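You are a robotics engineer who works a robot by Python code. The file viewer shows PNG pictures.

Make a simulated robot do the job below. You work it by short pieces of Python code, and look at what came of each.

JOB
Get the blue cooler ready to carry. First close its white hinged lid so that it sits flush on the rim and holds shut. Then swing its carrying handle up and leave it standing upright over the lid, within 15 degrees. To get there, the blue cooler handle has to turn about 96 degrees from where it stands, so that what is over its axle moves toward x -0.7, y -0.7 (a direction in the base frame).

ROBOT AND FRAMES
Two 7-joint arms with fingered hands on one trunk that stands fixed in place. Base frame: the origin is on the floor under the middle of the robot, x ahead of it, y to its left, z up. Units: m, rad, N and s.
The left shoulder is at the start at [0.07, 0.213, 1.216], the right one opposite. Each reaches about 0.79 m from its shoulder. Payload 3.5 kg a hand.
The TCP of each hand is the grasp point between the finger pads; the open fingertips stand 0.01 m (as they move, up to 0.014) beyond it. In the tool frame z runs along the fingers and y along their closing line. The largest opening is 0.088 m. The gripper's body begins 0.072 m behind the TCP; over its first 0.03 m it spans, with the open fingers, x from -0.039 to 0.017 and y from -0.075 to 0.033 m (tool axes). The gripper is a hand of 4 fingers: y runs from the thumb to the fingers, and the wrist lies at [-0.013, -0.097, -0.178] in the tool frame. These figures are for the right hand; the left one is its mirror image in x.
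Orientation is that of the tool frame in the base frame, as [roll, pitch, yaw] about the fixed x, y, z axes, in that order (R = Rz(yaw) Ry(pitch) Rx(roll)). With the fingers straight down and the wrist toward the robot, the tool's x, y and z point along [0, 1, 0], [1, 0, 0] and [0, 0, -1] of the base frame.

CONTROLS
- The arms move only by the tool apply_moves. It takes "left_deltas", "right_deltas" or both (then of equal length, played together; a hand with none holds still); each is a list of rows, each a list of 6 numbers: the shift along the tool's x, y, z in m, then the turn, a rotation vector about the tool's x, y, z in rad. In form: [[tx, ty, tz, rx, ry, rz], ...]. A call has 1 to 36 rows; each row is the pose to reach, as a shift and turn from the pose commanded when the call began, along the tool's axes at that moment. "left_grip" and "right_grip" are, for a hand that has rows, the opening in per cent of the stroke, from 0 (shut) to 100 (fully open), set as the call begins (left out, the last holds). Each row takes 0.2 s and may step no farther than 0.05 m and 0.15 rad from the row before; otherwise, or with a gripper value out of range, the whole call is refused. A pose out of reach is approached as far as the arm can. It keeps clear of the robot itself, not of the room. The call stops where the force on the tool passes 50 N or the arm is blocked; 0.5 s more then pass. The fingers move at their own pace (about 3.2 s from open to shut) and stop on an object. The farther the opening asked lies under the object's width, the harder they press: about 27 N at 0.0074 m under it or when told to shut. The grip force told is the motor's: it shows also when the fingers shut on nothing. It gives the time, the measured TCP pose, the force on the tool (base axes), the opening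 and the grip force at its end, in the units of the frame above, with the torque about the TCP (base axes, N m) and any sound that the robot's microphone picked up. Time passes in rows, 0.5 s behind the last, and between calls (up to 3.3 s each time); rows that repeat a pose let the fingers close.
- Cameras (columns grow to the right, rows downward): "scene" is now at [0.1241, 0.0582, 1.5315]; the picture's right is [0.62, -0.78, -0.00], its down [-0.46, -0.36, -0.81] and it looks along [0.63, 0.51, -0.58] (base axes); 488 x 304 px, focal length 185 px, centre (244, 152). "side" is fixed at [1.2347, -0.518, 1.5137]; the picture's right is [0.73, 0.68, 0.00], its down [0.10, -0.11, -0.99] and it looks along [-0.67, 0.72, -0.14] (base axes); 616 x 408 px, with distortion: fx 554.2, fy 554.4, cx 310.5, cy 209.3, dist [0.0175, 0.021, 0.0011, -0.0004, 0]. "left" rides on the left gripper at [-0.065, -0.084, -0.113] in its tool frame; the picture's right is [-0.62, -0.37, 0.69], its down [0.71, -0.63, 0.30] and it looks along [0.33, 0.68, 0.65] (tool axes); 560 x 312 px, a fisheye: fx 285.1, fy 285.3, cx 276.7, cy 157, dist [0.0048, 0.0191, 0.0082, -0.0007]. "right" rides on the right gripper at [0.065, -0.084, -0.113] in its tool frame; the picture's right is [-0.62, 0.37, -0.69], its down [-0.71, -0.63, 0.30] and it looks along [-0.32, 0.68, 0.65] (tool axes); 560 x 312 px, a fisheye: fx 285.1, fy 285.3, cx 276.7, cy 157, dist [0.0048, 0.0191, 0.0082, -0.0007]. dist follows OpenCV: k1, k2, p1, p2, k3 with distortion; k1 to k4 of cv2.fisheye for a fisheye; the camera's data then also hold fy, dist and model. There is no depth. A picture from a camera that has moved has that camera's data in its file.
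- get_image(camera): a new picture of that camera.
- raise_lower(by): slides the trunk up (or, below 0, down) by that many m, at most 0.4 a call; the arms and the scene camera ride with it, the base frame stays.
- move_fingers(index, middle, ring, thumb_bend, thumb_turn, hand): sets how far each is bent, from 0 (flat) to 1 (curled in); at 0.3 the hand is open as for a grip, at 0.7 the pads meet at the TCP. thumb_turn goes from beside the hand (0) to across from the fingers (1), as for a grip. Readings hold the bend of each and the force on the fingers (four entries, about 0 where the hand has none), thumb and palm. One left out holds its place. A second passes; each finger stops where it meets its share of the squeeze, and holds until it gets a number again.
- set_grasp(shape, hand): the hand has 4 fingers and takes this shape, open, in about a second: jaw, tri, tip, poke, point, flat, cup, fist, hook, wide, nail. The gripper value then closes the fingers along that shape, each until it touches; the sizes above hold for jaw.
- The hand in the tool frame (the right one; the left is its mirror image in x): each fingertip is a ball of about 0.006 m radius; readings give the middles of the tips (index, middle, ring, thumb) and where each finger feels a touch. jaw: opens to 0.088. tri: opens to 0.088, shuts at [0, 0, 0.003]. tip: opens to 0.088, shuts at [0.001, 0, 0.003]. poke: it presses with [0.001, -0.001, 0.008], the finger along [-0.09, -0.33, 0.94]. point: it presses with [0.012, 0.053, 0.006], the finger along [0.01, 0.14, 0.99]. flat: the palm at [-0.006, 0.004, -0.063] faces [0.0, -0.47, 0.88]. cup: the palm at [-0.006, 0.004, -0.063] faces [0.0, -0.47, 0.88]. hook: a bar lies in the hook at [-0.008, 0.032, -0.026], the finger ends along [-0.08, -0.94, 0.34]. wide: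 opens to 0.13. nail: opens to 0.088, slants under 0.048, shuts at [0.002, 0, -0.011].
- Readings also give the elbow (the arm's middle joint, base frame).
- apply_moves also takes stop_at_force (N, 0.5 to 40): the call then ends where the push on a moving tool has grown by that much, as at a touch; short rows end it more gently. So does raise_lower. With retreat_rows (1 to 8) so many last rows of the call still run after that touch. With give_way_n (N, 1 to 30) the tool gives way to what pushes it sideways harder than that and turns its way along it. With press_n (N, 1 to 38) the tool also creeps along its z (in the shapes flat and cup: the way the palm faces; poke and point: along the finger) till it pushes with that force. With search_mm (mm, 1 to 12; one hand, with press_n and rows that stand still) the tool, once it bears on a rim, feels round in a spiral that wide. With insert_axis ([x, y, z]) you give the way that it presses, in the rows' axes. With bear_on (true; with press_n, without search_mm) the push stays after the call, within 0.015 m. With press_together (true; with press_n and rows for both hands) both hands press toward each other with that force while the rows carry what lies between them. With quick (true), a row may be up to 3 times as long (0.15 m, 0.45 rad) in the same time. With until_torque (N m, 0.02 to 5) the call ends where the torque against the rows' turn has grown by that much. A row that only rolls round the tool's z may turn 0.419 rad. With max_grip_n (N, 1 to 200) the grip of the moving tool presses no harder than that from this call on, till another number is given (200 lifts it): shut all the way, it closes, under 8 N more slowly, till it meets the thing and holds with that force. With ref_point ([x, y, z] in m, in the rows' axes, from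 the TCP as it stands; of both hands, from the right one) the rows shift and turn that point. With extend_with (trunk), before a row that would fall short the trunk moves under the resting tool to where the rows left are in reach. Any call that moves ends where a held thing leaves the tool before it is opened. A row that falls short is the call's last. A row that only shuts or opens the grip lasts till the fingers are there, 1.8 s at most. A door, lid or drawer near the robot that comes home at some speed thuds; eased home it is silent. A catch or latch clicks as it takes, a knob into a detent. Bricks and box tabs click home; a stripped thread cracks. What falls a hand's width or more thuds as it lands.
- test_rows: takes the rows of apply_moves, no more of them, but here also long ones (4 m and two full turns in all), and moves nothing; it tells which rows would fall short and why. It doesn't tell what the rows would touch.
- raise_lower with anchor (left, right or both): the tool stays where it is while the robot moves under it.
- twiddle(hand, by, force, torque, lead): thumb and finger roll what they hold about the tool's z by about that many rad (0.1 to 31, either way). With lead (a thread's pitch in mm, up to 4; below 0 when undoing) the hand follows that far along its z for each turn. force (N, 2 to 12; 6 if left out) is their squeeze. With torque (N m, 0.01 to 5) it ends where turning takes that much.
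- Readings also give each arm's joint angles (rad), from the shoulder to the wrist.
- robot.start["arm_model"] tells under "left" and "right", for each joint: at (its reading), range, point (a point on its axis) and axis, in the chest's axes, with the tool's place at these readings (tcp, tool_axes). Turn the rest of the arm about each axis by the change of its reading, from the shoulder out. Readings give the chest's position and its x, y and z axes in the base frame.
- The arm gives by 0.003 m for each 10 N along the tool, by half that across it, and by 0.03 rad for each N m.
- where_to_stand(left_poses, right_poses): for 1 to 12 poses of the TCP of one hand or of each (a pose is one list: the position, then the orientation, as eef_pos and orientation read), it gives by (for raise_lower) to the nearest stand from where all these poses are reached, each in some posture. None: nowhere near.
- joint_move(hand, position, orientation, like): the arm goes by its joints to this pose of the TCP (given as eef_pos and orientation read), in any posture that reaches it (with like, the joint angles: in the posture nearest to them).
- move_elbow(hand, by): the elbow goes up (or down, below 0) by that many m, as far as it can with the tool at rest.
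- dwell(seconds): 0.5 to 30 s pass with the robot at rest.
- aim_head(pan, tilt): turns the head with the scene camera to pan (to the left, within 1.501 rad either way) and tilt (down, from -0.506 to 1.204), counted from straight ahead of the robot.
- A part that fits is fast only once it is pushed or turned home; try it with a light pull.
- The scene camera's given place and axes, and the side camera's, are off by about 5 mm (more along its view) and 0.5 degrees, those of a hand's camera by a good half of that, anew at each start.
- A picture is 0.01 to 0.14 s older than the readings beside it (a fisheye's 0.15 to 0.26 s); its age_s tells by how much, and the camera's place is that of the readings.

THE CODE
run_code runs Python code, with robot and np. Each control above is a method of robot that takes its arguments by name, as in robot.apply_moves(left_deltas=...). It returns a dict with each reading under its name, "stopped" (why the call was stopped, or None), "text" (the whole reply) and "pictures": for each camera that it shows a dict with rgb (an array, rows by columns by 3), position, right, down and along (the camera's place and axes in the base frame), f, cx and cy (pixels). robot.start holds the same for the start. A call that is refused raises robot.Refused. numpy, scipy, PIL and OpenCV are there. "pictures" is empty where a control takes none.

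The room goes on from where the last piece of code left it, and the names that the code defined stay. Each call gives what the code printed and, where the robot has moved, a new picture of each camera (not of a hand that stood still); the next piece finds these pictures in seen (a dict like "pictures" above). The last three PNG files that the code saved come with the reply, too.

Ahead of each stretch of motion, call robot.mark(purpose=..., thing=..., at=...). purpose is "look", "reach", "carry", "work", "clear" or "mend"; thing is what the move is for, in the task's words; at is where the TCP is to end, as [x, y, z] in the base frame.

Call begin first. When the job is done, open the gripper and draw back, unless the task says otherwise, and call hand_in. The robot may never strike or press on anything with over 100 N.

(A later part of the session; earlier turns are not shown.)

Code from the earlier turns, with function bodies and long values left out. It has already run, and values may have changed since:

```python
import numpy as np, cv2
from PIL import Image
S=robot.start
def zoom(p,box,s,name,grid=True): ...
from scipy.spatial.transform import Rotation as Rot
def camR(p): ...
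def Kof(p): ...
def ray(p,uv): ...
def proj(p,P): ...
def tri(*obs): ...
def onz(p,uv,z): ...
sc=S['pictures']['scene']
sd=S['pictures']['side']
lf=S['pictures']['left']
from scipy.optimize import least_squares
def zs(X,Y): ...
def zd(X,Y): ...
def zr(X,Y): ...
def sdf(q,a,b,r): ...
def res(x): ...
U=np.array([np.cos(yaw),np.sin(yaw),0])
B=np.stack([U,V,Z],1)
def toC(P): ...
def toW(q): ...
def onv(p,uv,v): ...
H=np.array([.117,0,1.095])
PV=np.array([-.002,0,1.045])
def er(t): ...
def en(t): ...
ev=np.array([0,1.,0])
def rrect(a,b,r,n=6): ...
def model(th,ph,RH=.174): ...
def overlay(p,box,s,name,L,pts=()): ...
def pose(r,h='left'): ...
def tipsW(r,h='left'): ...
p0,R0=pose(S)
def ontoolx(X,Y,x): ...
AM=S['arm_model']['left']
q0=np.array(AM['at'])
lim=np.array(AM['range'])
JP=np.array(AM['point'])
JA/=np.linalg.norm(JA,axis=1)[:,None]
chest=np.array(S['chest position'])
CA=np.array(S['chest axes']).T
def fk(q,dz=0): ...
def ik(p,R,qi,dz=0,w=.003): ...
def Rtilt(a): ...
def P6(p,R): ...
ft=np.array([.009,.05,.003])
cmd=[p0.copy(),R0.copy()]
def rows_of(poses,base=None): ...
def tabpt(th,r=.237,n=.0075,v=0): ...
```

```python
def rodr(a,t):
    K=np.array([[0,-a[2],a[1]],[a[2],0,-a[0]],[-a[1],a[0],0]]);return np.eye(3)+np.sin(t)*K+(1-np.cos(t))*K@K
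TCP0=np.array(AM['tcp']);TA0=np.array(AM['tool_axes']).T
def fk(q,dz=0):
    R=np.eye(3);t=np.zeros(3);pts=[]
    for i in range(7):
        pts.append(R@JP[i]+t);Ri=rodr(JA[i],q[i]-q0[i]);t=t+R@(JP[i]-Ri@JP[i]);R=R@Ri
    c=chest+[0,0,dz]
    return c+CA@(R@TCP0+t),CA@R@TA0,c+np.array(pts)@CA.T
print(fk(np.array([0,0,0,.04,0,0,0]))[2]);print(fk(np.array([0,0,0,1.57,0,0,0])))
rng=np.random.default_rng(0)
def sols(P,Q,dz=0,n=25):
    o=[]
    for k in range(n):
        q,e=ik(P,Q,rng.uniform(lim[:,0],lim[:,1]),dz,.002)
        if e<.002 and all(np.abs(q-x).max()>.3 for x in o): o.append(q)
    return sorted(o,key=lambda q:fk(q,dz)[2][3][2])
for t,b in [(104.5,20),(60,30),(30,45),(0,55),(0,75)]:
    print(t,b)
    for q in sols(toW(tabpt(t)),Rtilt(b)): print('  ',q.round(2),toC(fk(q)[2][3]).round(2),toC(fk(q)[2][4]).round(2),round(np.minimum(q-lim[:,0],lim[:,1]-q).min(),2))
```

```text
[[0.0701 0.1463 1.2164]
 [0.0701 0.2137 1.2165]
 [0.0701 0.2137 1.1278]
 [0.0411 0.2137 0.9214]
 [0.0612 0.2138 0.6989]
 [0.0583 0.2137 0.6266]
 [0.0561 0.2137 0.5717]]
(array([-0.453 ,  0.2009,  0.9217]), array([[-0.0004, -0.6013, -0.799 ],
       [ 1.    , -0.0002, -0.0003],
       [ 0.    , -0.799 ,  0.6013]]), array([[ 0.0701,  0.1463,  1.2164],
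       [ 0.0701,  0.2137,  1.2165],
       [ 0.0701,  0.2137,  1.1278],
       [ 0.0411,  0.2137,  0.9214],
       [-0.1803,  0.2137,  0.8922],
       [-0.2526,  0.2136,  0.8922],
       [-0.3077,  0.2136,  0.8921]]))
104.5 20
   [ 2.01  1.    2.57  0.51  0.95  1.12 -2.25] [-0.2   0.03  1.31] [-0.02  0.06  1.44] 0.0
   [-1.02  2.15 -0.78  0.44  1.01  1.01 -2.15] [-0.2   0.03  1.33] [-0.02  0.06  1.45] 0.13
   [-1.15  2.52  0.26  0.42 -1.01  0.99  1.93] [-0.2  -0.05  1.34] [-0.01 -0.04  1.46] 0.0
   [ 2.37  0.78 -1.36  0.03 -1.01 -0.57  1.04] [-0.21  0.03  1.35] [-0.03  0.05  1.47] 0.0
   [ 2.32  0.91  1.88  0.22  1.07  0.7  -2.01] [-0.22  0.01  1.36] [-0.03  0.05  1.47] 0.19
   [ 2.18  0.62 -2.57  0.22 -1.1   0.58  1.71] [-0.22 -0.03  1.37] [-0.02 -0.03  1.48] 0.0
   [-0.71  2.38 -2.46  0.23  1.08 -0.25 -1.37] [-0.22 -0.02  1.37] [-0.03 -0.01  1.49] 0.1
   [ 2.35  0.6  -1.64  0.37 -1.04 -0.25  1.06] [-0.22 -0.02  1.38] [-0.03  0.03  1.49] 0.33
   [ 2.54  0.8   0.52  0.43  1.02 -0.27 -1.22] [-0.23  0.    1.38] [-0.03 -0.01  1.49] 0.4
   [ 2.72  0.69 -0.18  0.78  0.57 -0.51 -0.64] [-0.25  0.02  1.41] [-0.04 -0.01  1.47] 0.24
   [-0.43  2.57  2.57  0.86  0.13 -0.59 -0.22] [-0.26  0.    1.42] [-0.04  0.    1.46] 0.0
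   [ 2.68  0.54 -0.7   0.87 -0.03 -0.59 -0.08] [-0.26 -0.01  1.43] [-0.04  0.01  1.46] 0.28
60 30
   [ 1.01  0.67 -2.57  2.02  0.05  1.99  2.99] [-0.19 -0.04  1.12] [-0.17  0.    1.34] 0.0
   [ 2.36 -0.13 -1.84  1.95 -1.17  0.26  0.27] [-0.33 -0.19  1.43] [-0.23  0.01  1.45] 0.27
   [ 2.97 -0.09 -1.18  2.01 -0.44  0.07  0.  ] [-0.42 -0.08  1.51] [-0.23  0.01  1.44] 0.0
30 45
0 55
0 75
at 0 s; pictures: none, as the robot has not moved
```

```python
def Rl(te,psi):
    # te: lid angle to which the closing line is normal; psi>0: fingers point toward +v (wrist on the right)
    y=en(te);s=np.radians(psi);z=-er(te)*np.cos(s)+ev*np.sin(s);return B@np.stack([np.cross(y,z),y,z],1)
ths=[104.5,90,75,60,45,30,15,0]
import time
def short(r): return r['text'].split('\n')[0][:230]
for name,tes in [('A',[72,72,68,60,52,42,32,25]),('B',[75,78,78,75,68,58,46,35])]:
  for ps0,ps1 in [(20,40),(35,55),(45,65),(-15,-40),(-25,-55),(-25,-70)]:
    psi=np.interp(ths,[0,60,104.5],[ps1,ps1,ps0])
    R=Rl(tes[0],psi[0]);T=toW(tabpt(104.5))
    ps=[(T+[0,0,.035]-U*.01,R)]+[(toW(tabpt(t)),Rl(a,b)) for t,a,b in zip(ths,tes,psi)]
    print(name,ps0,ps1,short(robot.test_rows(left_deltas=rows_of(ps))))
```

```text
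A 20 40 left hand would fall short: row 7, 8, 9 (row 7: joint 4 at its end (1 is at the shoulder); short by 0.016 m and 0.052 rad; the last pose is in reach with the trunk moved by 0.05 m; with extend_with the robot looks for a place from
A 35 55 every row is in reach
A 45 65 every row is in reach
A -15 -40 left hand would fall short: row 4, 5, 6, 8, 9 (row 4: joint 1, 5 at its end (1 is at the shoulder); short by 0.009 m and 0.017 rad; another posture of the arm reaches the last pose; with extend_with the robot looks for a place fro
A -25 -55 left hand would fall short: row 8, 9 (row 8: joint 1, 2 at its end (1 is at the shoulder); short by 0.049 m and 0.14 rad; another posture of the arm reaches the last pose; with extend_with the robot looks for a place from which th
A -25 -70 left hand would fall short: row 8, 9 (row 8: joint 1, 2 at its end (1 is at the shoulder); short by 0.049 m and 0.14 rad; another posture of the arm reaches the last pose; with extend_with the robot looks for a place from which th
B 20 40 left hand would fall short: row 8, 9 (row 8: joint 4 at its end (1 is at the shoulder); short by 0.053 m and 0.175 rad; the last pose is in reach with the trunk moved by 0.05 m; with extend_with the robot looks for a place from wh
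B 35 55 every row is in reach
B 45 65 every row is in reach
B -15 -40 left hand would fall short: row 4, 5, 6, 7, 8, 9 (row 4: joint 1, 5 at its end (1 is at the shoulder); short by 0.02 m and 0.052 rad; another posture of the arm reaches the last pose; with extend_with the robot looks for a place f
B -25 -55 left hand would fall short: row 4, 5, 6, 7, 8, 9 (row 4: joint 1, 5 at its end (1 is at the shoulder); short by 0.012 m and 0.035 rad; another posture of the arm reaches the last pose; with extend_with the robot looks for a place 
B -25 -70 left hand would fall short: row 8, 9 (row 8: joint 1, 2 at its end (1 is at the shoulder); short by 0.028 m and 0.087 rad; another posture of the arm reaches the last pose; with extend_with the robot looks for a place from which t
at 0 s; pictures: scene, side
```

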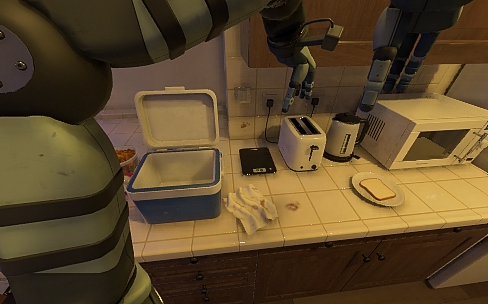

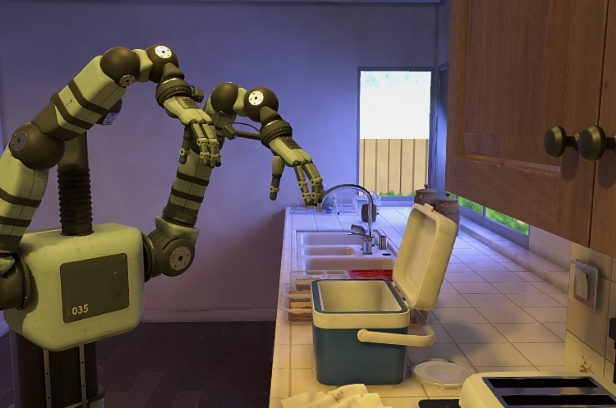

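```python
for name,tes in [('C',[75,72,64,54,44,33,22,12]),('D',[80,76,68,58,46,34,20,8]),('E',[84,80,70,58,45,30,15,0]),('F',[78,74,66,56,46,36,27,18])]:
  for ps0,ps1 in [(25,45),(35,45),(45,45),(30,52),(40,52),(52,52)]:
    psi=np.interp(ths,[0,50,104.5],[ps1,ps1,ps0])
    R=Rl(tes[0],psi[0]);T=toW(tabpt(104.5,.24))
    ps=[(T+[0,0,.025]-U*.01,R)]+[(toW(tabpt(t,.24)),Rl(a,b)) for t,a,b in zip(ths,tes,psi)]
    print(name,ps0,ps1,short(robot.test_rows(left_deltas=rows_of(ps)))[:150])
    if name=='F' and (ps0,ps1)==(40,52):
        q=q0
        for P,Q in ps:
            q,e=ik(P,Q,q);J=fk(q)[2];print('     ',round(e,4),q.round(2),toC(J[3]).round(2),toC(J[4]).round(2),toC(J[5]).round(2))
```

```text
C 25 45 left hand would fall short: row 5, 6, 7, 8, 9 (row 5: joint 1, 5 at its end (1 is at the shoulder); short by 0.063 m and 0.209 rad; another posture of
C 35 45 left hand would fall short: row 7, 8, 9 (row 7: joint 4, 5 at its end (1 is at the shoulder); short by 0.012 m and 0.035 rad; another posture of the a
C 45 45 left hand would fall short: row 7, 8, 9 (row 7: joint 4, 5 at its end (1 is at the shoulder); short by 0.012 m and 0.035 rad; another posture of the a
C 30 52 every row is in reach
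C 40 52 every row is in reach
C 52 52 every row is in reach
D 25 45 left hand would fall short: row 7, 8, 9 (row 7: joint 4, 5 at its end (1 is at the shoulder); short by 0.012 m and 0.035 rad; another posture of the a
D 35 45 left hand would fall short: row 7, 8, 9 (row 7: joint 4, 5 at its end (1 is at the shoulder); short by 0.012 m and 0.035 rad; another posture of the a
D 45 45 left hand would fall short: row 7, 8, 9 (row 7: joint 4, 5 at its end (1 is at the shoulder); short by 0.012 m and 0.035 rad; another posture of the a
D 30 52 every row is in reach
D 40 52 every row is in reach
D 52 52 every row is in reach
E 25 45 left hand would fall short: row 1, 2, 7, 8 (row 1: the arm is stretched; short by 0.02 m and 0.035 rad; another posture of the arm reaches the last po
E 35 45 left hand would fall short: row 1, 2, 7, 8 (row 1: the arm is stretched; short by 0.013 m and 0.017 rad; another posture of the arm reaches the last p
E 45 45 left hand would fall short: row 1, 2, 7, 8 (row 1: the arm is stretched; short by 0.006 m and 0.017 rad; another posture of the arm reaches the last p
E 30 52 left hand would fall short: row 1, 2 (row 1: the arm is stretched; short by 0.018 m and 0.035 rad; another posture of the arm reaches the last pose; w
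E 40 52 left hand would fall short: row 1, 2 (row 1: the arm is stretched; short by 0.011 m and 0.017 rad; another posture of the arm reaches the last pose; w
E 52 52 every row is in reach
F 25 45 left hand would fall short: row 7, 8, 9 (row 7: joint 4, 5 at its end (1 is at the shoulder); short by 0.012 m and 0.035 rad; another posture of the a
F 35 45 left hand would fall short: row 7, 8, 9 (row 7: joint 4, 5 at its end (1 is at the shoulder); short by 0.012 m and 0.035 rad; another posture of the a
F 45 45 left hand would fall short: row 7, 8, 9 (row 7: joint 4, 5 at its end (1 is at the shoulder); short by 0.012 m and 0.035 rad; another posture of the a
F 30 52 every row is in reach
F 40 52 every row is in reach
      0.0007 [ 2.23  0.4  -0.78  0.39  0.5  -0.93 -0.54] [-0.22 -0.1   1.36] [-0.01 -0.13  1.44] [ 0.05 -0.1   1.47]
      0.0 [ 2.19  0.42 -0.75  0.4   0.51 -0.88 -0.52] [-0.21 -0.1   1.35] [-0.   -0.13  1.42] [ 0.06 -0.1   1.45]
      0.0001 [ 2.52  0.16 -0.7   1.13  0.58 -0.47 -0.46] [-0.29 -0.12  1.44] [-0.07 -0.15  1.44] [-0.01 -0.11  1.44]
      0.0001 [ 2.69 -0.03 -0.66  1.61  0.66 -0.17 -0.27] [-0.36 -0.14  1.47] [-0.14 -0.16  1.42] [-0.08 -0.12  1.41]
      0.0001 [ 2.72 -0.19 -0.6   1.98  0.79  0.08  0.05] [-0.4  -0.17  1.47] [-0.2  -0.17  1.37] [-0.15 -0.13  1.36]
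      0.0001 [ 2.59 -0.32 -0.54  2.27  0.97  0.2   0.54] [-0.4  -0.21  1.45] [-0.25 -0.19  1.29] [-0.2  -0.13  1.29]
      0.0001 [ 2.3  -0.4  -0.46  2.47  1.18  0.16  1.16] [-0.38 -0.27  1.38] [-0.29 -0.19  1.2 ] [-0.24 -0.13  1.21]
      0.0001 [ 1.95 -0.4  -0.37  2.49  1.35 -0.05  1.65] [-0.35 -0.3   1.29] [-0.32 -0.18  1.11] [-0.26 -0.13  1.13]
      0.0 [ 1.63 -0.37 -0.35  2.31  1.44 -0.28  1.88] [-0.34 -0.3   1.2 ] [-0.33 -0.17  1.03] [-0.27 -0.13  1.05]
F 52 52 every row is in reach
at 0 s; pictures: scene, side
```

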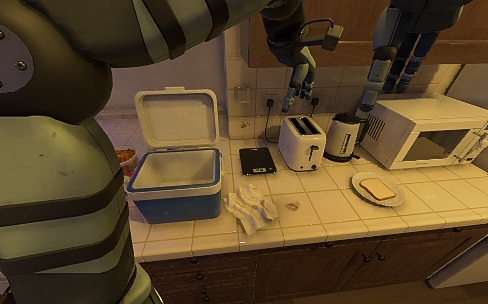

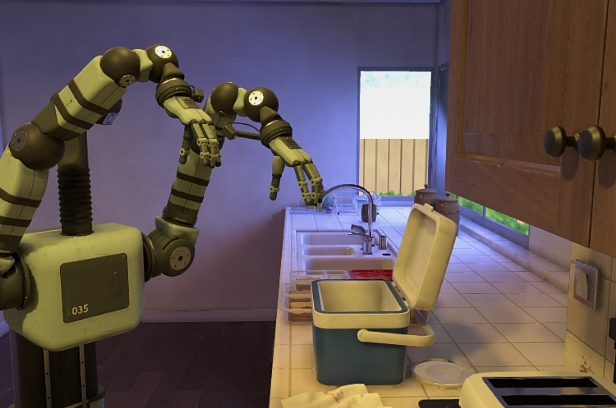

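```python
def handpts(g,tips=None):
    yt=.006+.044*g/100
    T=np.array(tips) if tips is not None else np.array([[-.005,yt,.003],[.009,yt,.003],[.022,yt,0],[0,-yt,.002]])
    Bs=np.array([[-.012,.026,-.07],[.010,.028,-.073],[.030,.026,-.073],[-.005,-.03,-.08]])
    o={}
    for n,b,t,r in zip(['i','m','r','t'],Bs,T,[.008,.008,.008,.012]):
        o[n]=np.c_[np.linspace(b,t,20),np.r_[np.linspace(r,.008,17),.007,.0065,.006]]
    o['palm']=np.array([[x,-.064+.6*s,-.134+.8*s,.014] for x in(-.008,.012,.032) for s in np.linspace(0,.06,4)]+[[x,y,z,.012] for x in(-.01,.01,.03) for y,z in[(-.01,-.084),(.009,-.074),(.024,-.071)]])
    o['wrist']=np.array([[.013,-.097,-.178,.037],[.013,-.064,-.134,.033]])
    o['cam']=np.array([[-.069,-.092,-.121,.022],[-.035,-.08,-.125,.008]])
    return o
def sdbox(q,a,b,r,z0,z1):
    d=np.abs(q[:,:2])-[a-r,b-r];s=np.linalg.norm(np.maximum(d,0),axis=1)+np.minimum(d.max(1),0)-r
    w=np.c_[s,np.abs(q[:,2]-(z0+z1)/2)-(z1-z0)/2];return np.linalg.norm(np.maximum(w,0),axis=1)+np.minimum(w.max(1),0)
def sdlid(c,th):
    q=np.c_[(c-H)@er(th),c[:,1],(c-H)@en(th)]
    outer=sdbox(q-[.117,0,0],.111,.148,.03,0,.046);inner=sdbox(q-[.117,0,0],.095,.132,.02,-.1,.034)
    return np.minimum(np.maximum(outer,-inner),sdbox(q-[.234,0,0],.007,.035,.002,.003,.012))
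def sdbody(c): return sdbox(c,.113,.151,.031,.9,1.093)
def clr(P,Q,hp,fn): return {k:round(float((fn(toC(P+v[:,:3]@Q.T))-v[:,3]).min()),4) for k,v in hp.items()}
def lidrange(P,Q,g,th):
    hp=handpts(g);ok=[t for t in np.arange(th-20,th+20,.5) if min(clr(P,Q,hp,lambda c:sdlid(c,t)).values())>0 and abs(t-th)<14]
    return (min(ok),max(ok)) if ok else None
plan=[(104.5,.200,.030,76,42),(95,.203,.026,77,45),(85,.208,.023,76,48),(70,.214,.023,71,52),(55,.218,.023,63,55),(40,.222,.023,53,55),(25,.226,.023,42,55),(12,.228,.023,32,55)]
g=90
for th,r,n,te,psi in plan:
    P=toW(tabpt(th,r,n,.01));Q=Rl(te,psi);hp=handpts(g)
    tp=toC(P+np.array([hp[k][-1,:3] for k in 'imrt'])@Q.T)
    print(th,lidrange(P,Q,g,th),'tips r',((tp-H)@er(th)).round(3),'body',min(clr(P,Q,hp,sdbody).items(),key=lambda a:a[1]),clr(P,Q,hp,lambda c:sdlid(c,th)))
pre=(toW([.185,-.03,1.35]),Rl(62,38))
ps=[pre]+[(toW(tabpt(th,r,n,.01)),Rl(te,psi)) for th,r,n,te,psi in plan]
print(clr(*pre,handpts(100),lambda c:sdlid(c,104.5)))
print(short(robot.test_rows(left_deltas=rows_of(ps))))
print(np.degrees(Rot.from_matrix(R0.T@pre[1]).magnitude()),toC(p0))
```

```text
104.5 (np.float64(103.0), np.float64(104.5)) tips r [0.217 0.225 0.235 0.177] body ('t', 0.174) {'i': 0.0006, 'm': 0.0055, 'r': 0.0087, 't': 0.0054, 'palm': 0.0022, 'wrist': 0.0531, 'cam': 0.0497}
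95 (np.float64(93.5), np.float64(95.0)) tips r [0.212 0.221 0.232 0.188] body ('t', 0.1844) {'i': 0.0004, 'm': 0.0058, 'r': 0.0092, 't': 0.0077, 'palm': 0.0071, 'wrist': 0.0531, 'cam': 0.0509}
85 (np.float64(83.5), np.float64(85.0)) tips r [0.209 0.22  0.231 0.2  ] body ('t', 0.1929) {'i': 0.0011, 'm': 0.007, 'r': 0.0109, 't': 0.0076, 'palm': 0.011, 'wrist': 0.055, 'cam': 0.0505}
70 (np.float64(69.0), np.float64(71.0)) tips r [0.207 0.218 0.231 0.214] body ('cam', 0.178) {'i': 0.0035, 'm': 0.0103, 'r': 0.0146, 't': 0.0046, 'palm': 0.0095, 'wrist': 0.056, 'cam': 0.0472}
55 (np.float64(54.0), np.float64(56.0)) tips r [0.206 0.217 0.229 0.223] body ('cam', 0.1415) {'i': 0.0043, 'm': 0.0118, 'r': 0.0166, 't': 0.0038, 'palm': 0.0076, 'wrist': 0.0571, 'cam': 0.0464}
40 (np.float64(38.5), np.float64(41.5)) tips r [0.206 0.217 0.229 0.231] body ('cam', 0.0955) {'i': 0.0056, 'm': 0.0129, 'r': 0.018, 't': 0.0058, 'palm': 0.0097, 'wrist': 0.0627, 'cam': 0.0477}
25 (np.float64(11.5), np.float64(26.5)) tips r [0.207 0.218 0.23  0.238] body ('cam', 0.0472) {'i': 0.0064, 'm': 0.0134, 'r': 0.0191, 't': 0.0084, 'palm': 0.012, 'wrist': 0.0682, 'cam': 0.0501}
12 (np.float64(-1.5), np.float64(13.5)) tips r [0.207 0.218 0.229 0.243] body ('cam', 0.0264) {'i': 0.0066, 'm': 0.0135, 'r': 0.0194, 't': 0.01, 'palm': 0.0128, 'wrist': 0.0714, 'cam': 0.0518}
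{'i': 0.0529, 'm': 0.0576, 'r': 0.063, 't': 0.0278, 'palm': 0.0727, 'wrist': 0.1109, 'cam': 0.0837}
every row is in reach
70.17751676830258 [-0.1626 -0.3395  1.383 ]
at 0 s; pictures: scene, side
```

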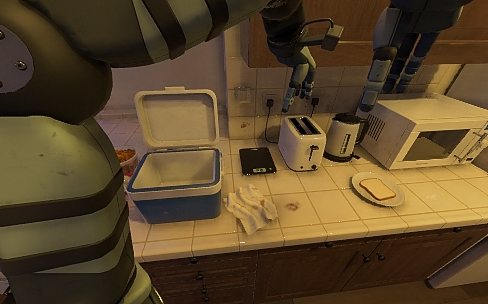

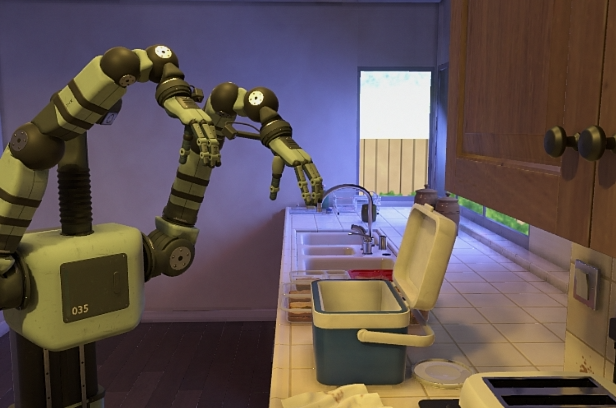

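```python
from scipy.spatial.transform import Slerp, RotationSpline
from scipy.interpolate import PchipInterpolator
def path(keys,dp=.03,dr=.1,ease=True):
    ks=[tuple(cmd)]+list(keys)
    d=[max(np.linalg.norm(b[0]-a[0])/dp,Rot.from_matrix(a[1].T@b[1]).magnitude()/dr,1e-3) for a,b in zip(ks[:-1],ks[1:])]
    s=np.r_[0,np.cumsum(d)];n=int(np.ceil(s[-1]*(1.3 if ease else 1)))
    t=np.arange(1,n+1)/n
    if ease: t=.5*t+.5*(1-np.cos(np.pi*t))/2
    t=np.clip(t*s[-1],0,s[-1])
    P=PchipInterpolator(s,np.array([toC(k[0]) for k in ks]))(t);Q=Slerp(s,Rot.from_matrix([k[1] for k in ks]))(t).as_matrix()
    return list(zip(toW(P),Q))
def report(r):
    p,R=pose(r)
    print('stopped',r['stopped'],'t',r['time_s'],'tcpC',toC(p),'err',(p-cmd[0])@B,round(Rot.from_matrix(R.T@cmd[1]).magnitude(),3),'F(uvz)',np.array(r['left_contact_force'])@B)
    print('tipsC',toC(tipsW(r)))
    print('\n'.join(l for l in r['text'].split('\n') if not l.startswith('right')))
def go(ps,**kw):
    global last
    r=robot.apply_moves(left_deltas=rows_of(ps),**kw);last=r
    if r['stopped'] or 'press_n' in kw or 'give_way_n' in kw: cmd[:]=pose(r)
    else: cmd[:]=[ps[-1][0].copy(),ps[-1][1].copy()]
    report(r);return r
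pre=(toW([.188,-.018,1.333]),Rl(66,36))
ps=path([(toW([.06,-.13,1.38]),Slerp([0,1],Rot.from_matrix([R0,pre[1]]))(.65).as_matrix()),pre],.04,.12)
print(len(ps),[min(clr(P,Q,handpts(100),lambda c:sdlid(c,104.5)).values()) for P,Q in ps])
t=robot.test_rows(left_deltas=rows_of(ps));print(short(t))
if 'every row' in t['text']:
    robot.mark(purpose='reach',thing='white hinged lid',at=[float(a) for a in toW(tabpt(104.5,.203,.03))])
    go(ps,left_grip=100)
```

```text
16 [0.3378, 0.3153, 0.2888, 0.2593, 0.2278, 0.1957, 0.1644, 0.1358, 0.1095, 0.0863, 0.068, 0.0549, 0.0465, 0.0364, 0.037, 0.023]
every row is in reach
stopped None t 3.9 tcpC [ 0.1865 -0.018   1.3349] err [-0.0015 -0.      0.0019] 0.006 F(uvz) [-0.9892 -0.1467  0.1   ]
tipsC [[ 0.2332 -0.0208  1.3503]
 [ 0.2309 -0.0083  1.3576]
 [ 0.2267  0.0002  1.3676]
 [ 0.1414 -0.0181  1.3136]]
time_s: 3.9
left_eef_pos: [0.5225, 0.6891, 1.3349]
left_orientation: [2.635, -0.563, 2.643]
left_contact_force: [-0.6, -0.8, 0.1]
left_ft_torque: [-0.02, 0.0, 0.0]
left_width: 0.0875
left_grip_force: 0.2
left_shape: jaw
left_bend: [0.3, 0.3, 0.3, 0.3, 0.97]
left_finger forces: [0.0, 0.0, 0.1, 0.0, 0.1, 0.0]
left_fingertips: [[-0.0054, 0.0489, 0.0024], [0.0092, 0.0499, 0.0036], [0.0224, 0.0502, -0.0002], [-0.0005, -0.0498, 0.0008]]
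left_joint angles: [2.4, 0.443, -0.159, 0.646, 0.932, -0.248, -0.82]
left_elbow: [0.2711, 0.3459, 1.3918]
left joints allow a turn about the tool's z of: [0.698, -0.349]
trunk travel left (down, up): [-0.779, 0.061]
chest position: [0.0022, 0.0026, 1.216]
chest axes: [[1.0, 0.0, -0.0025], [0.0, 1.0, -0.0018], [0.0025, 0.0018, 1.0]]
head pan, tilt: [0.674, 0.623]
at 4 s; pictures: scene, left, side
```

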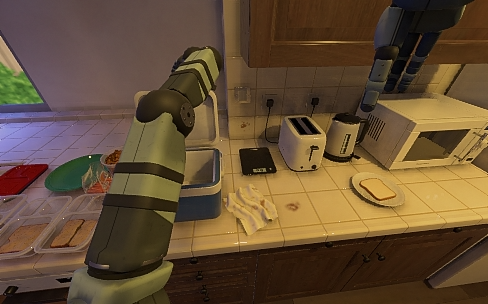

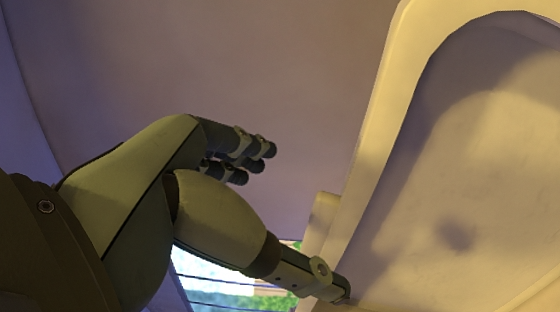

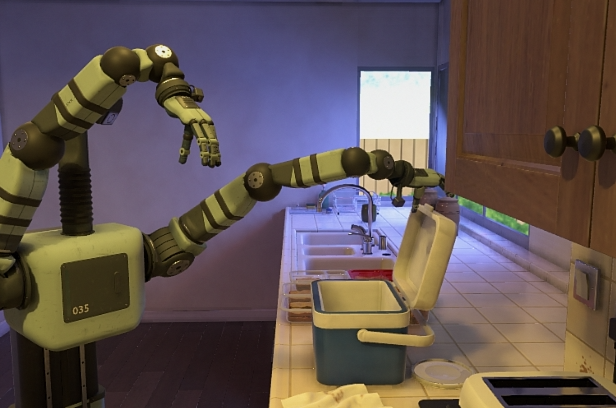

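```python
L1=seen['left'];D1=seen['side'];S1=seen['scene']
overlay(L1,(200,0,560,312),3,'a.png',model(104.5,96)[1:5],tipsW(last))
overlay(D1,(360,140,480,260),8,'b.png',model(104.5,96)[1:5],tipsW(last))
```

```text
at 4 s; pictures: a.png, b.png
```

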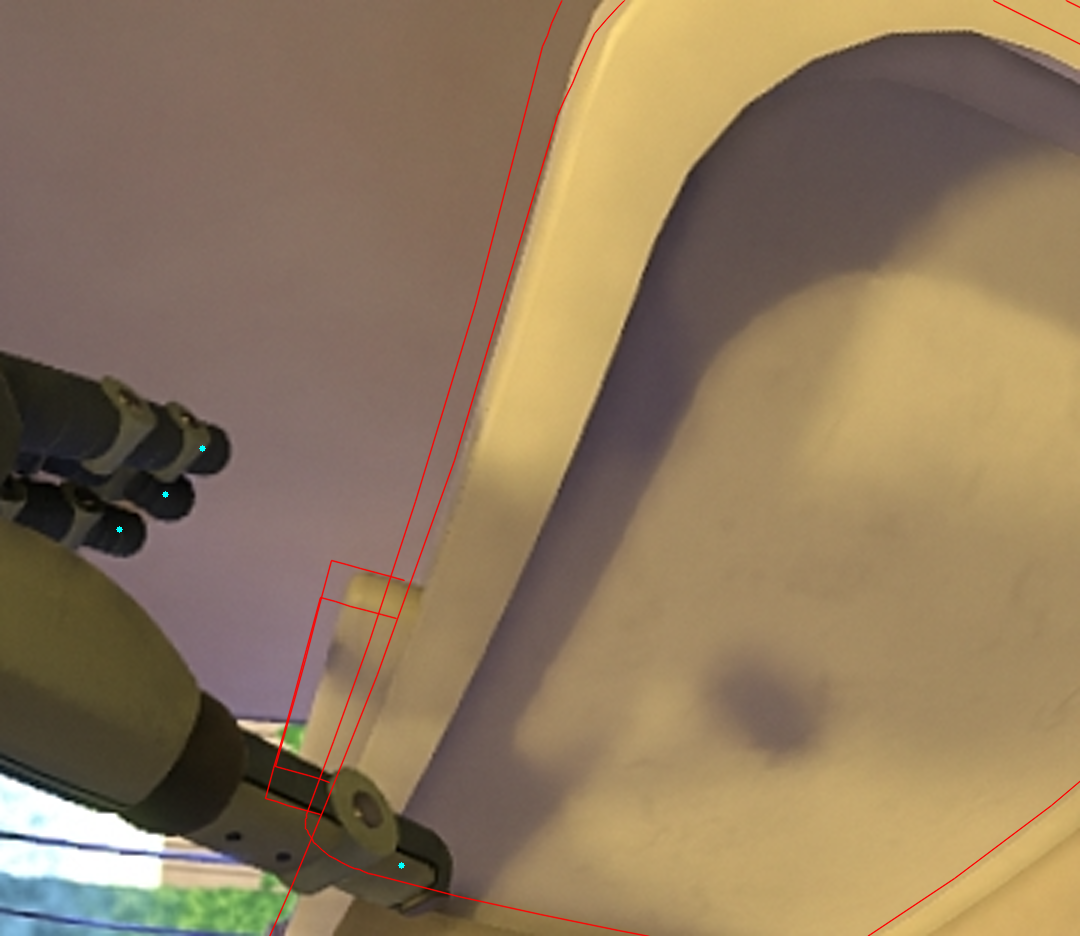

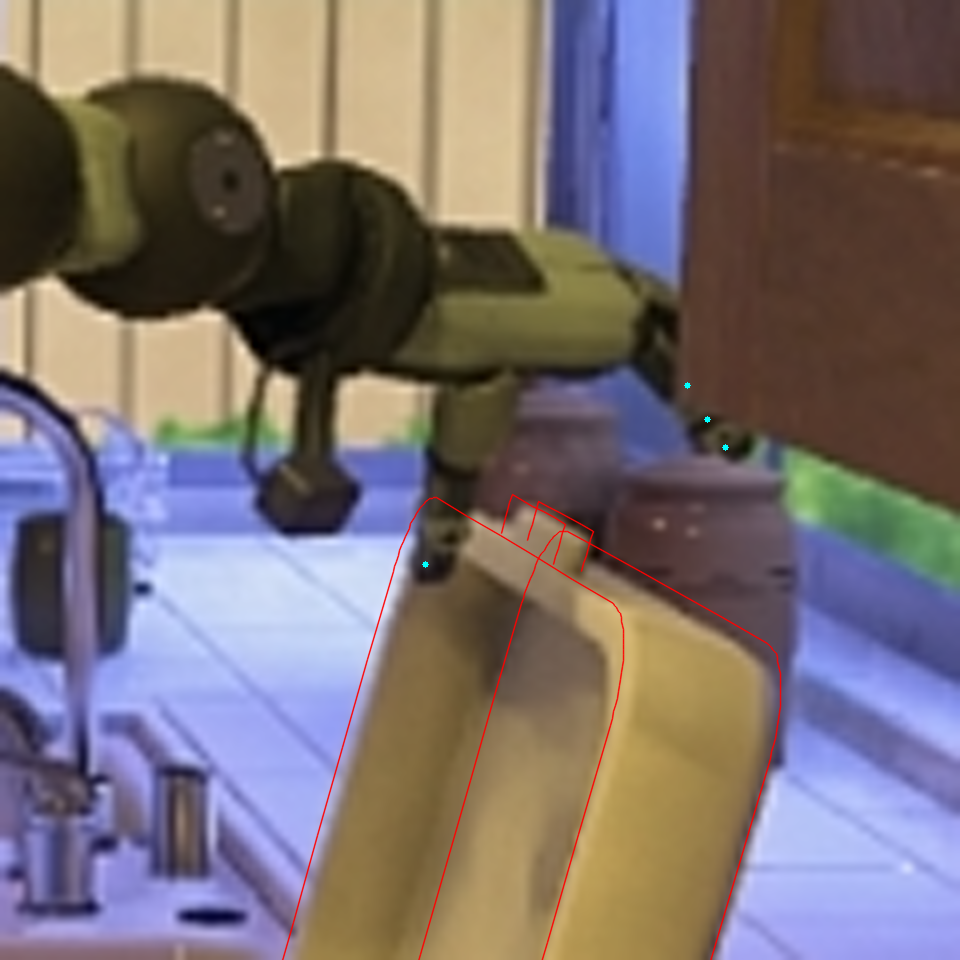

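```python
def sdlid(c,th):
    q=np.c_[(c-H)@er(th),c[:,1],(c-H)@en(th)]
    outer=np.maximum(sdbox(q-[.117,0,0],.110-.007,.147-.007,.023,-.02,.046-.007)-.007,-q[:,2]);inner=sdbox(q-[.117,0,0],.094,.131,.02,-.1,.034)
    return np.minimum(np.maximum(outer,-inner),sdbox(q-[.2325,0,0],.007,.035,.002,.003,.012))
plan=[(104.5,.198,.028,77,38),(95,.201,.020,78,42),(85,.205,.016,75,47),(70,.211,.014,67,52),(55,.215,.014,57,54),(40,.217,.014,45,54),(25,.219,.014,33,54),(12,.221,.014,22,54)]
g=100
for th,r,n,te,psi in plan:
    P=toW(tabpt(th,r,n,.005));Q=Rl(te,psi);hp=handpts(g)
    tp=toC(P+np.array([hp[k][-1,:3] for k in 'imrt'])@Q.T)
    print(th,np.array(lidrange(P,Q,g,th)),'tips r',((tp-H)@er(th)).round(3),'body',min(clr(P,Q,hp,sdbody).items(),key=lambda a:a[1]),clr(P,Q,hp,lambda c:sdlid(c,th)))
keys=[(toW(tabpt(th,r,n,.005)),Rl(te,psi)) for th,r,n,te,psi in plan]
print(short(robot.test_rows(left_deltas=rows_of(keys))))
```

```text
104.5 [101.5 106.5] tips r [0.216 0.224 0.233 0.174] body ('t', 0.1709) {'i': 0.0043, 'm': 0.0094, 'r': 0.0128, 't': 0.0102, 'palm': 0.0049, 'wrist': 0.0482, 'cam': 0.056}
95 [92. 95.] tips r [0.21  0.219 0.23  0.185] body ('t', 0.1826) {'i': 0.0008, 'm': 0.0064, 'r': 0.0103, 't': 0.0131, 'palm': 0.0088, 'wrist': 0.0444, 'cam': 0.0588}
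85 [82.  84.5] tips r [0.208 0.218 0.23  0.195] body ('t', 0.1874) {'i': -0.001, 'm': 0.0054, 'r': 0.0103, 't': 0.011, 'palm': 0.0101, 'wrist': 0.0457, 'cam': 0.0582}
70 [66.5 69.5] tips r [0.208 0.219 0.231 0.207] body ('cam', 0.1656) {'i': -0.001, 'm': 0.0063, 'r': 0.0123, 't': 0.0098, 'palm': 0.009, 'wrist': 0.0475, 'cam': 0.0569}
55 [51.5 54.5] tips r [0.207 0.219 0.231 0.216] body ('cam', 0.1269) {'i': -0.0002, 'm': 0.0075, 'r': 0.0141, 't': 0.0098, 'palm': 0.0088, 'wrist': 0.0505, 'cam': 0.0554}
40 [36. 40.] tips r [0.207 0.218 0.23  0.22 ] body ('cam', 0.0761) {'i': 0.0004, 'm': 0.008, 'r': 0.0147, 't': 0.0106, 'palm': 0.0095, 'wrist': 0.0541, 'cam': 0.0538}
25 [21. 25.] tips r [0.206 0.218 0.23  0.225] body ('cam', 0.025) {'i': 0.0008, 'm': 0.0083, 'r': 0.0152, 't': 0.0115, 'palm': 0.0102, 'wrist': 0.0578, 'cam': 0.0523}
12 [ 7.5 12. ] tips r [0.207 0.218 0.23  0.229] body ('t', 0.0089) {'i': 0.0012, 'm': 0.0087, 'r': 0.0159, 't': 0.0129, 'palm': 0.0113, 'wrist': 0.0609, 'cam': 0.0519}
every row is in reach
at 4 s; pictures: scene, side
```

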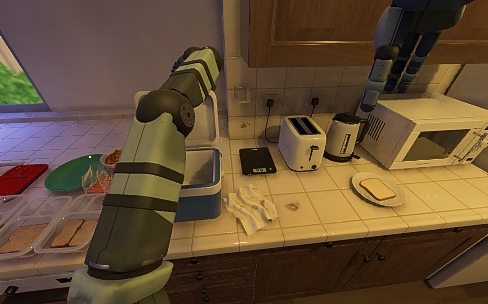

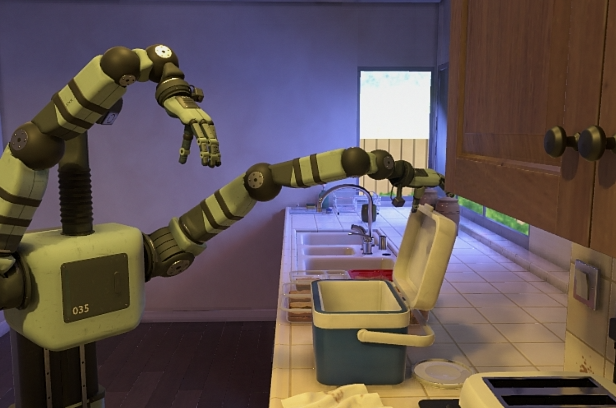

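```python
def fl(a): return [float(x) for x in a]
ps=path([keys[0]],.012,.06)
print([min(clr(P,Q,handpts(100),lambda c:sdlid(c,104.5)).values()) for P,Q in ps])
robot.mark(purpose='reach',thing='white hinged lid',at=fl(keys[0][0]))
r=go(ps,stop_at_force=7)
if not r['stopped']:
    robot.mark(purpose='work',thing='white hinged lid',at=fl(keys[2][0]))
    r=go(path(keys[1:3],.012,.06),stop_at_force=8)
overlay(r['pictures']['side'],(290,140,490,400),4,'b.png',model(84.5,96),tipsW(last))
```

```text
[0.0218, 0.0199, 0.0177, 0.0153, 0.0112, 0.007, 0.0043]
stopped None t 6.8 tcpC [0.1951 0.004  1.2803] err [ 0.0014 -0.001   0.0006] 0.005 F(uvz) [ 0.0022 -0.4243 -1.    ]
tipsC [[0.2439 0.0011 1.2864]
 [0.2431 0.0134 1.2945]
 [0.2408 0.0215 1.3053]
 [0.1469 0.0041 1.268 ]]
time_s: 6.8
left_eef_pos: [0.5132, 0.7108, 1.2803]
left_orientation: [2.852, -0.641, 2.526]
left_contact_force: [0.3, -0.3, -1.0]
left_ft_torque: [0.01, 0.03, -0.02]
left_width: 0.0875
left_grip_force: 0.1
left_shape: jaw
left_bend: [0.3, 0.3, 0.3, 0.3, 0.97]
left_finger forces: [0.0, 0.0, 0.1, 0.1, 0.1, 0.0]
left_fingertips: [[-0.0054, 0.0489, 0.0024], [0.0092, 0.0499, 0.0036], [0.0224, 0.0502, -0.0002], [-0.0005, -0.0498, 0.0008]]
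left_joint angles: [2.166, 0.49, -0.295, 0.367, 0.874, -0.585, -0.887]
left_elbow: [0.2974, 0.3572, 1.3363]
left joints allow a turn about the tool's z of: [0.524, -0.524]
trunk travel left (down, up): [-0.779, 0.061]
chest position: [0.0027, 0.0031, 1.216]
chest axes: [[1.0, 0.0, -0.0029], [0.0, 1.0, -0.0023], [0.0029, 0.0023, 1.0]]
head pan, tilt: [0.674, 0.623]
stopped stopped in row 9 (left hand): the force on the tool changed by as much as was asked; the commanded pose now lies on the row's line, as far along as the tool got t 10.9 tcpC [0.1154 0.0038 1.3051] err [0. 0. 0.] 0.0 F(uvz) [0.4946 0.0733 0.8   ]
tipsC [[0.1533 0.0023 1.3071]
 [0.1622 0.0128 1.3229]
 [0.1591 0.0191 1.3346]
 [0.0677 0.0041 1.2905]]
time_s: 10.9
left_eef_pos: [0.4566, 0.6546, 1.3051]
left_orientation: [2.748, -0.77, 2.632]
left_contact_force: [0.3, 0.4, 0.8]
left_ft_torque: [-0.03, 0.01, -0.03]
left_width: 0.0856
left_grip_force: 0.1
left_shape: jaw
left_bend: [0.4, 0.3, 0.3, 0.3, 0.97]
left_finger forces: [1.0, 0.1, 0.1, 0.1, 0.1, 0.1]
left_fingertips: [[-0.0072, 0.037, 0.0048], [0.0092, 0.0499, 0.0036], [0.0224, 0.0502, -0.0002], [-0.0005, -0.0498, 0.0008]]
left_touch: [[-0.0097, 0.0303, -0.0191], -, -, -]
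left_joint angles: [2.637, 0.45, -0.075, 1.127, 1.18, 0.005, -0.86]
left_elbow: [0.2248, 0.3435, 1.4288]
left joints allow a turn about the tool's z of: [1.222, -0.873]
trunk travel left (down, up): [-0.779, 0.061]
chest position: [0.0037, 0.0022, 1.2158]
chest axes: [[1.0, -0.0001, -0.0029], [0.0001, 1.0, -0.0022], [0.0029, 0.0022, 1.0]]
head pan, tilt: [0.674, 0.623]
stopped in row 9 (left hand): the force on the tool changed by as much as was asked; the commanded pose now lies on the row's line, as far along as the tool got
Traceback (most recent call last):
  File "code14", line 10, in <module>
    overlay(r['pictures']['side'],(290,140,490,400),4,'b.png',model(84.5,96),tipsW(last))
            ~~~~~~~~~~~~~^^^^^^^^
KeyError: 'side'
at 11 s; pictures: scene, left, side
```

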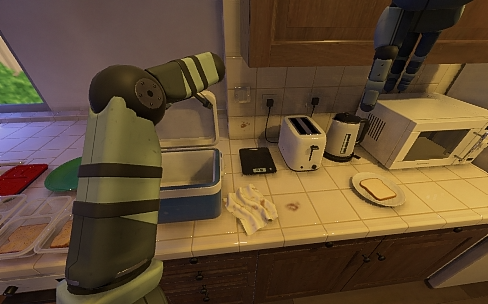

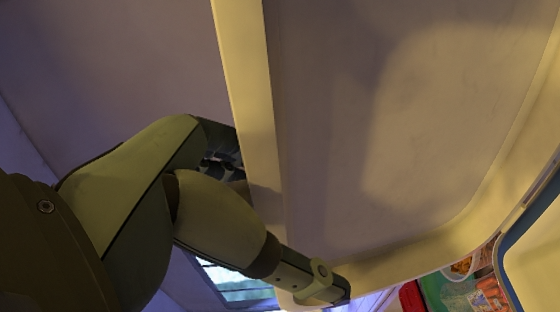

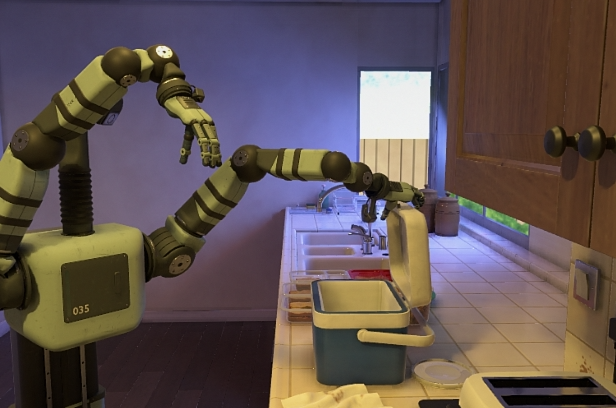

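```python
print(last['pictures'].keys())
overlay(seen['side'],(290,150,480,400),4,'a.png',model(86,96),tipsW(last))
overlay(seen['left'],(130,0,560,312),2.5,'b.png',model(86,96)[:5],tipsW(last))
zoom(seen['side'],(355,165,445,245),11,'c.png')
```

```text
dict_keys([])
at 11 s; pictures: a.png, b.png, c.png
```

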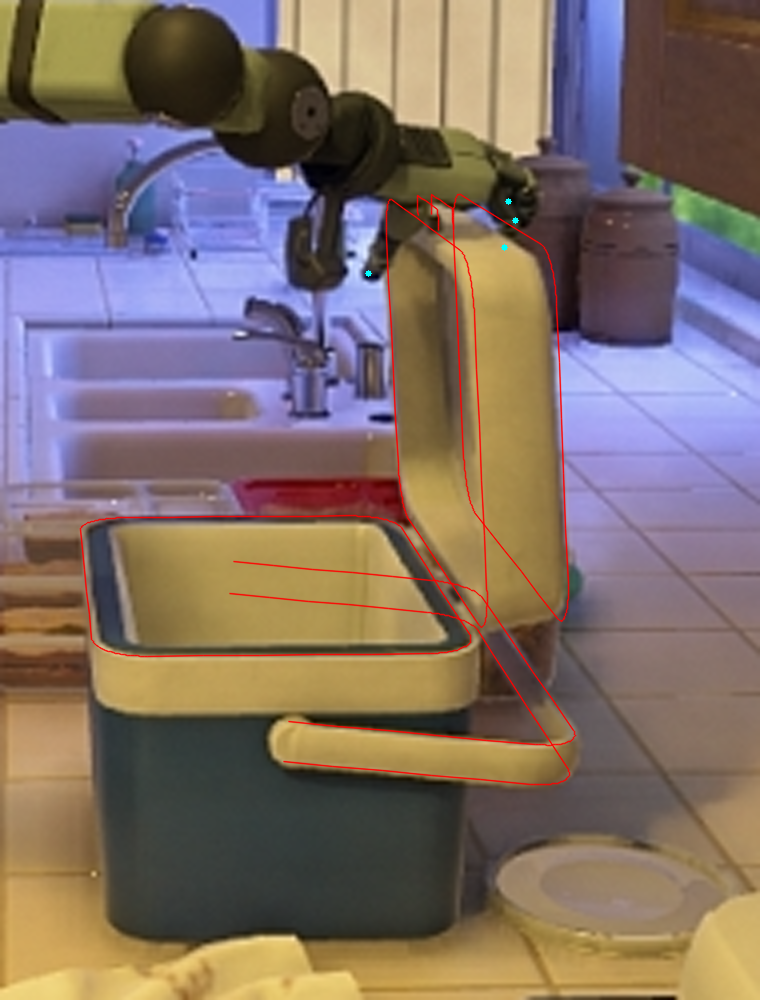

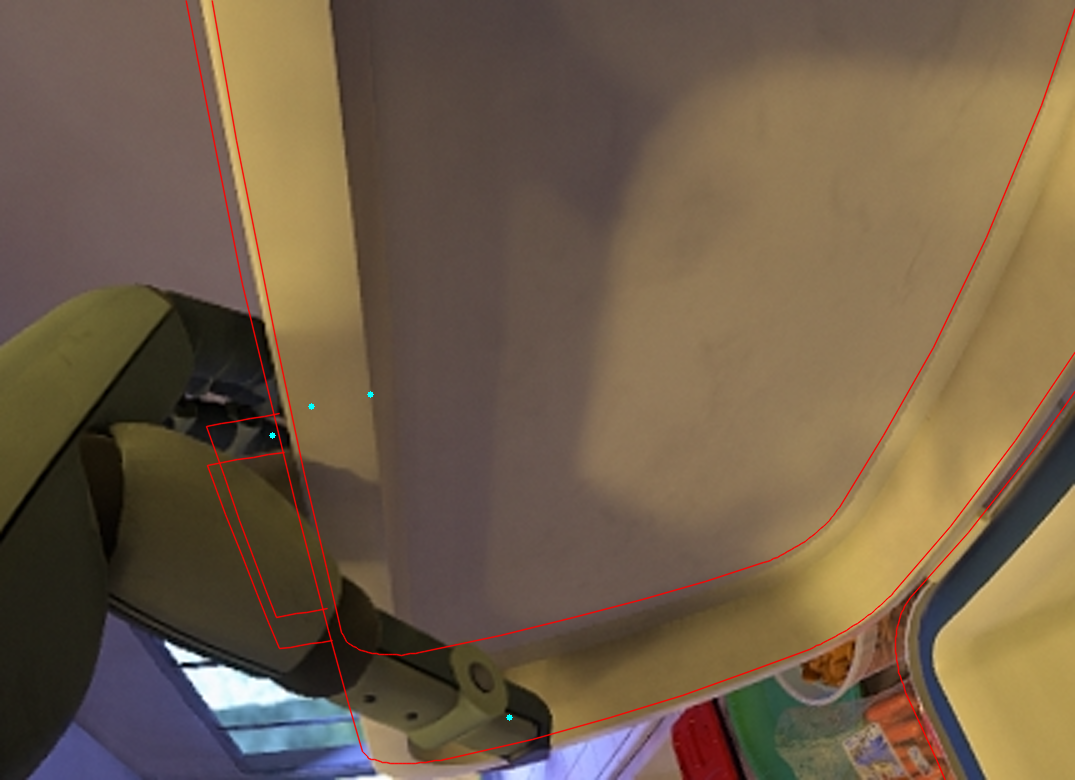

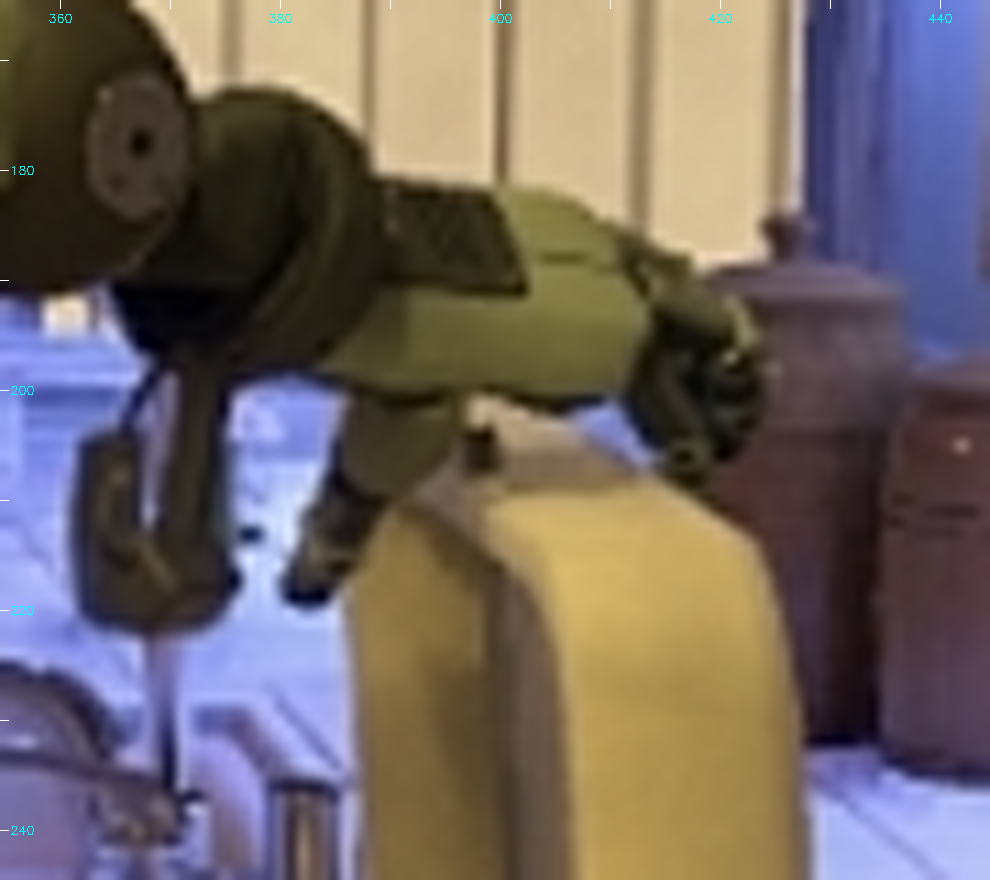

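```python
plan2=[(78,.212,.016,72,50),(70,.215,.016,67,52),(62,.217,.016,62,53),(55,.218,.016,57,54),(47,.219,.016,51,54),(40,.219,.016,45,54)]
k2=[(toW(tabpt(th,r,n,.005)),Rl(te,psi)) for th,r,n,te,psi in plan2]
ps=path(k2,.013,.06,ease=False);t=robot.test_rows(left_deltas=rows_of(ps));print(len(ps),short(t))
if 'every row' in t['text']:
    robot.mark(purpose='work',thing='white hinged lid',at=fl(k2[-1][0]))
    r=go(ps,stop_at_force=12)
```

```text
14 every row is in reach
stopped None t 18.2 tcpC [-0.0413  0.0057  1.2462] err [-0.0009  0.0007 -0.0018] 0.005 F(uvz) [-0.9899 -0.0052 -0.8   ]
tipsC [[-0.0026  0.0043  1.277 ]
 [-0.0097  0.0139  1.2852]
 [-0.0185  0.0186  1.2945]
 [-0.0755  0.0063  1.2102]]
time_s: 18.2
left_eef_pos: [0.3439, 0.5457, 1.2462]
left_orientation: [2.105, -0.611, 3.117]
left_contact_force: [-0.7, -0.7, -0.8]
left_ft_torque: [0.03, 0.03, -0.03]
left_width: 0.0806
left_grip_force: 0.1
left_shape: jaw
left_bend: [0.3, 0.3, 0.3, 0.38, 0.97]
left_finger forces: [0.0, 0.1, 0.0, 0.0, 1.6, 0.1]
left_fingertips: [[-0.0051, 0.0492, 0.0022], [0.0092, 0.0499, 0.0036], [0.0224, 0.0502, -0.0002], [-0.0009, -0.0496, 0.0013]]
left_touch: [-, -, -, [-0.0082, -0.0321, -0.0437]]
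left_joint angles: [2.594, -0.037, -0.3, 2.255, 1.37, 0.274, 0.613]
left_elbow: [0.2462, 0.2087, 1.4556]
left joints allow a turn about the tool's z of: [4.363, -3.316]
trunk travel left (down, up): [-0.779, 0.061]
chest position: [0.003, 0.0018, 1.2149]
chest axes: [[1.0, 0.0, -0.0022], [0.0, 1.0, -0.0009], [0.0022, 0.0009, 1.0]]
head pan, tilt: [0.674, 0.623]
at 19 s; pictures: scene, left, side
```

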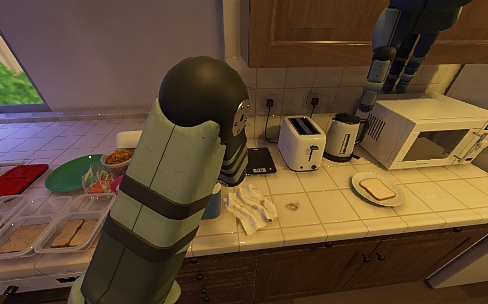

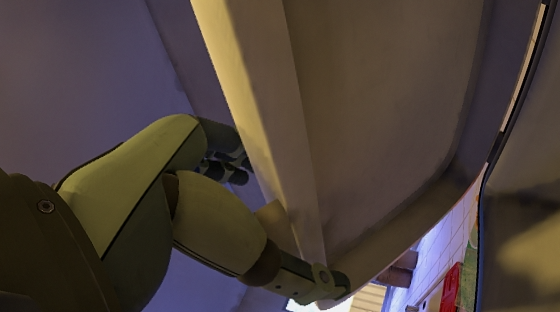

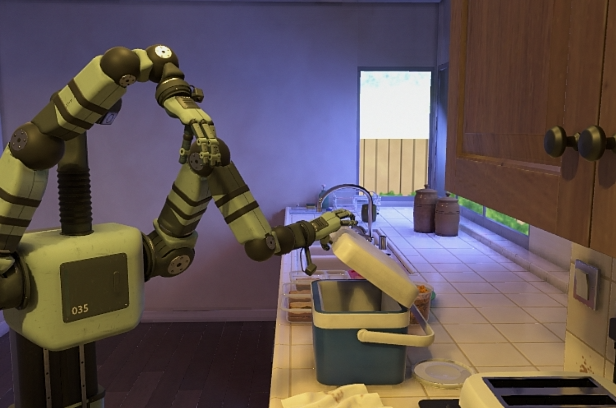

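```python
L2=seen['left'];D2=seen['side']
p,R=pose(last);c=toC(p+R@np.array([-0.0082,-0.0321,-0.0437]));d=c-H;print(c,np.hypot(d[0],d[2]),np.degrees(np.arctan2(d[2],-d[0])))
print(lidrange(p,R,100,40))
overlay(D2,(270,190,460,400),5,'a.png',model(36,96),tipsW(last))
overlay(L2,(130,0,560,312),2.5,'b.png',model(36,96)[:5],tipsW(last))
```

```text
[-0.0777 -0.0344  1.2371] 0.2410432535703697 36.12040621817359
(np.float64(36.0), np.float64(40.0))
at 19 s; pictures: a.png, b.png
```

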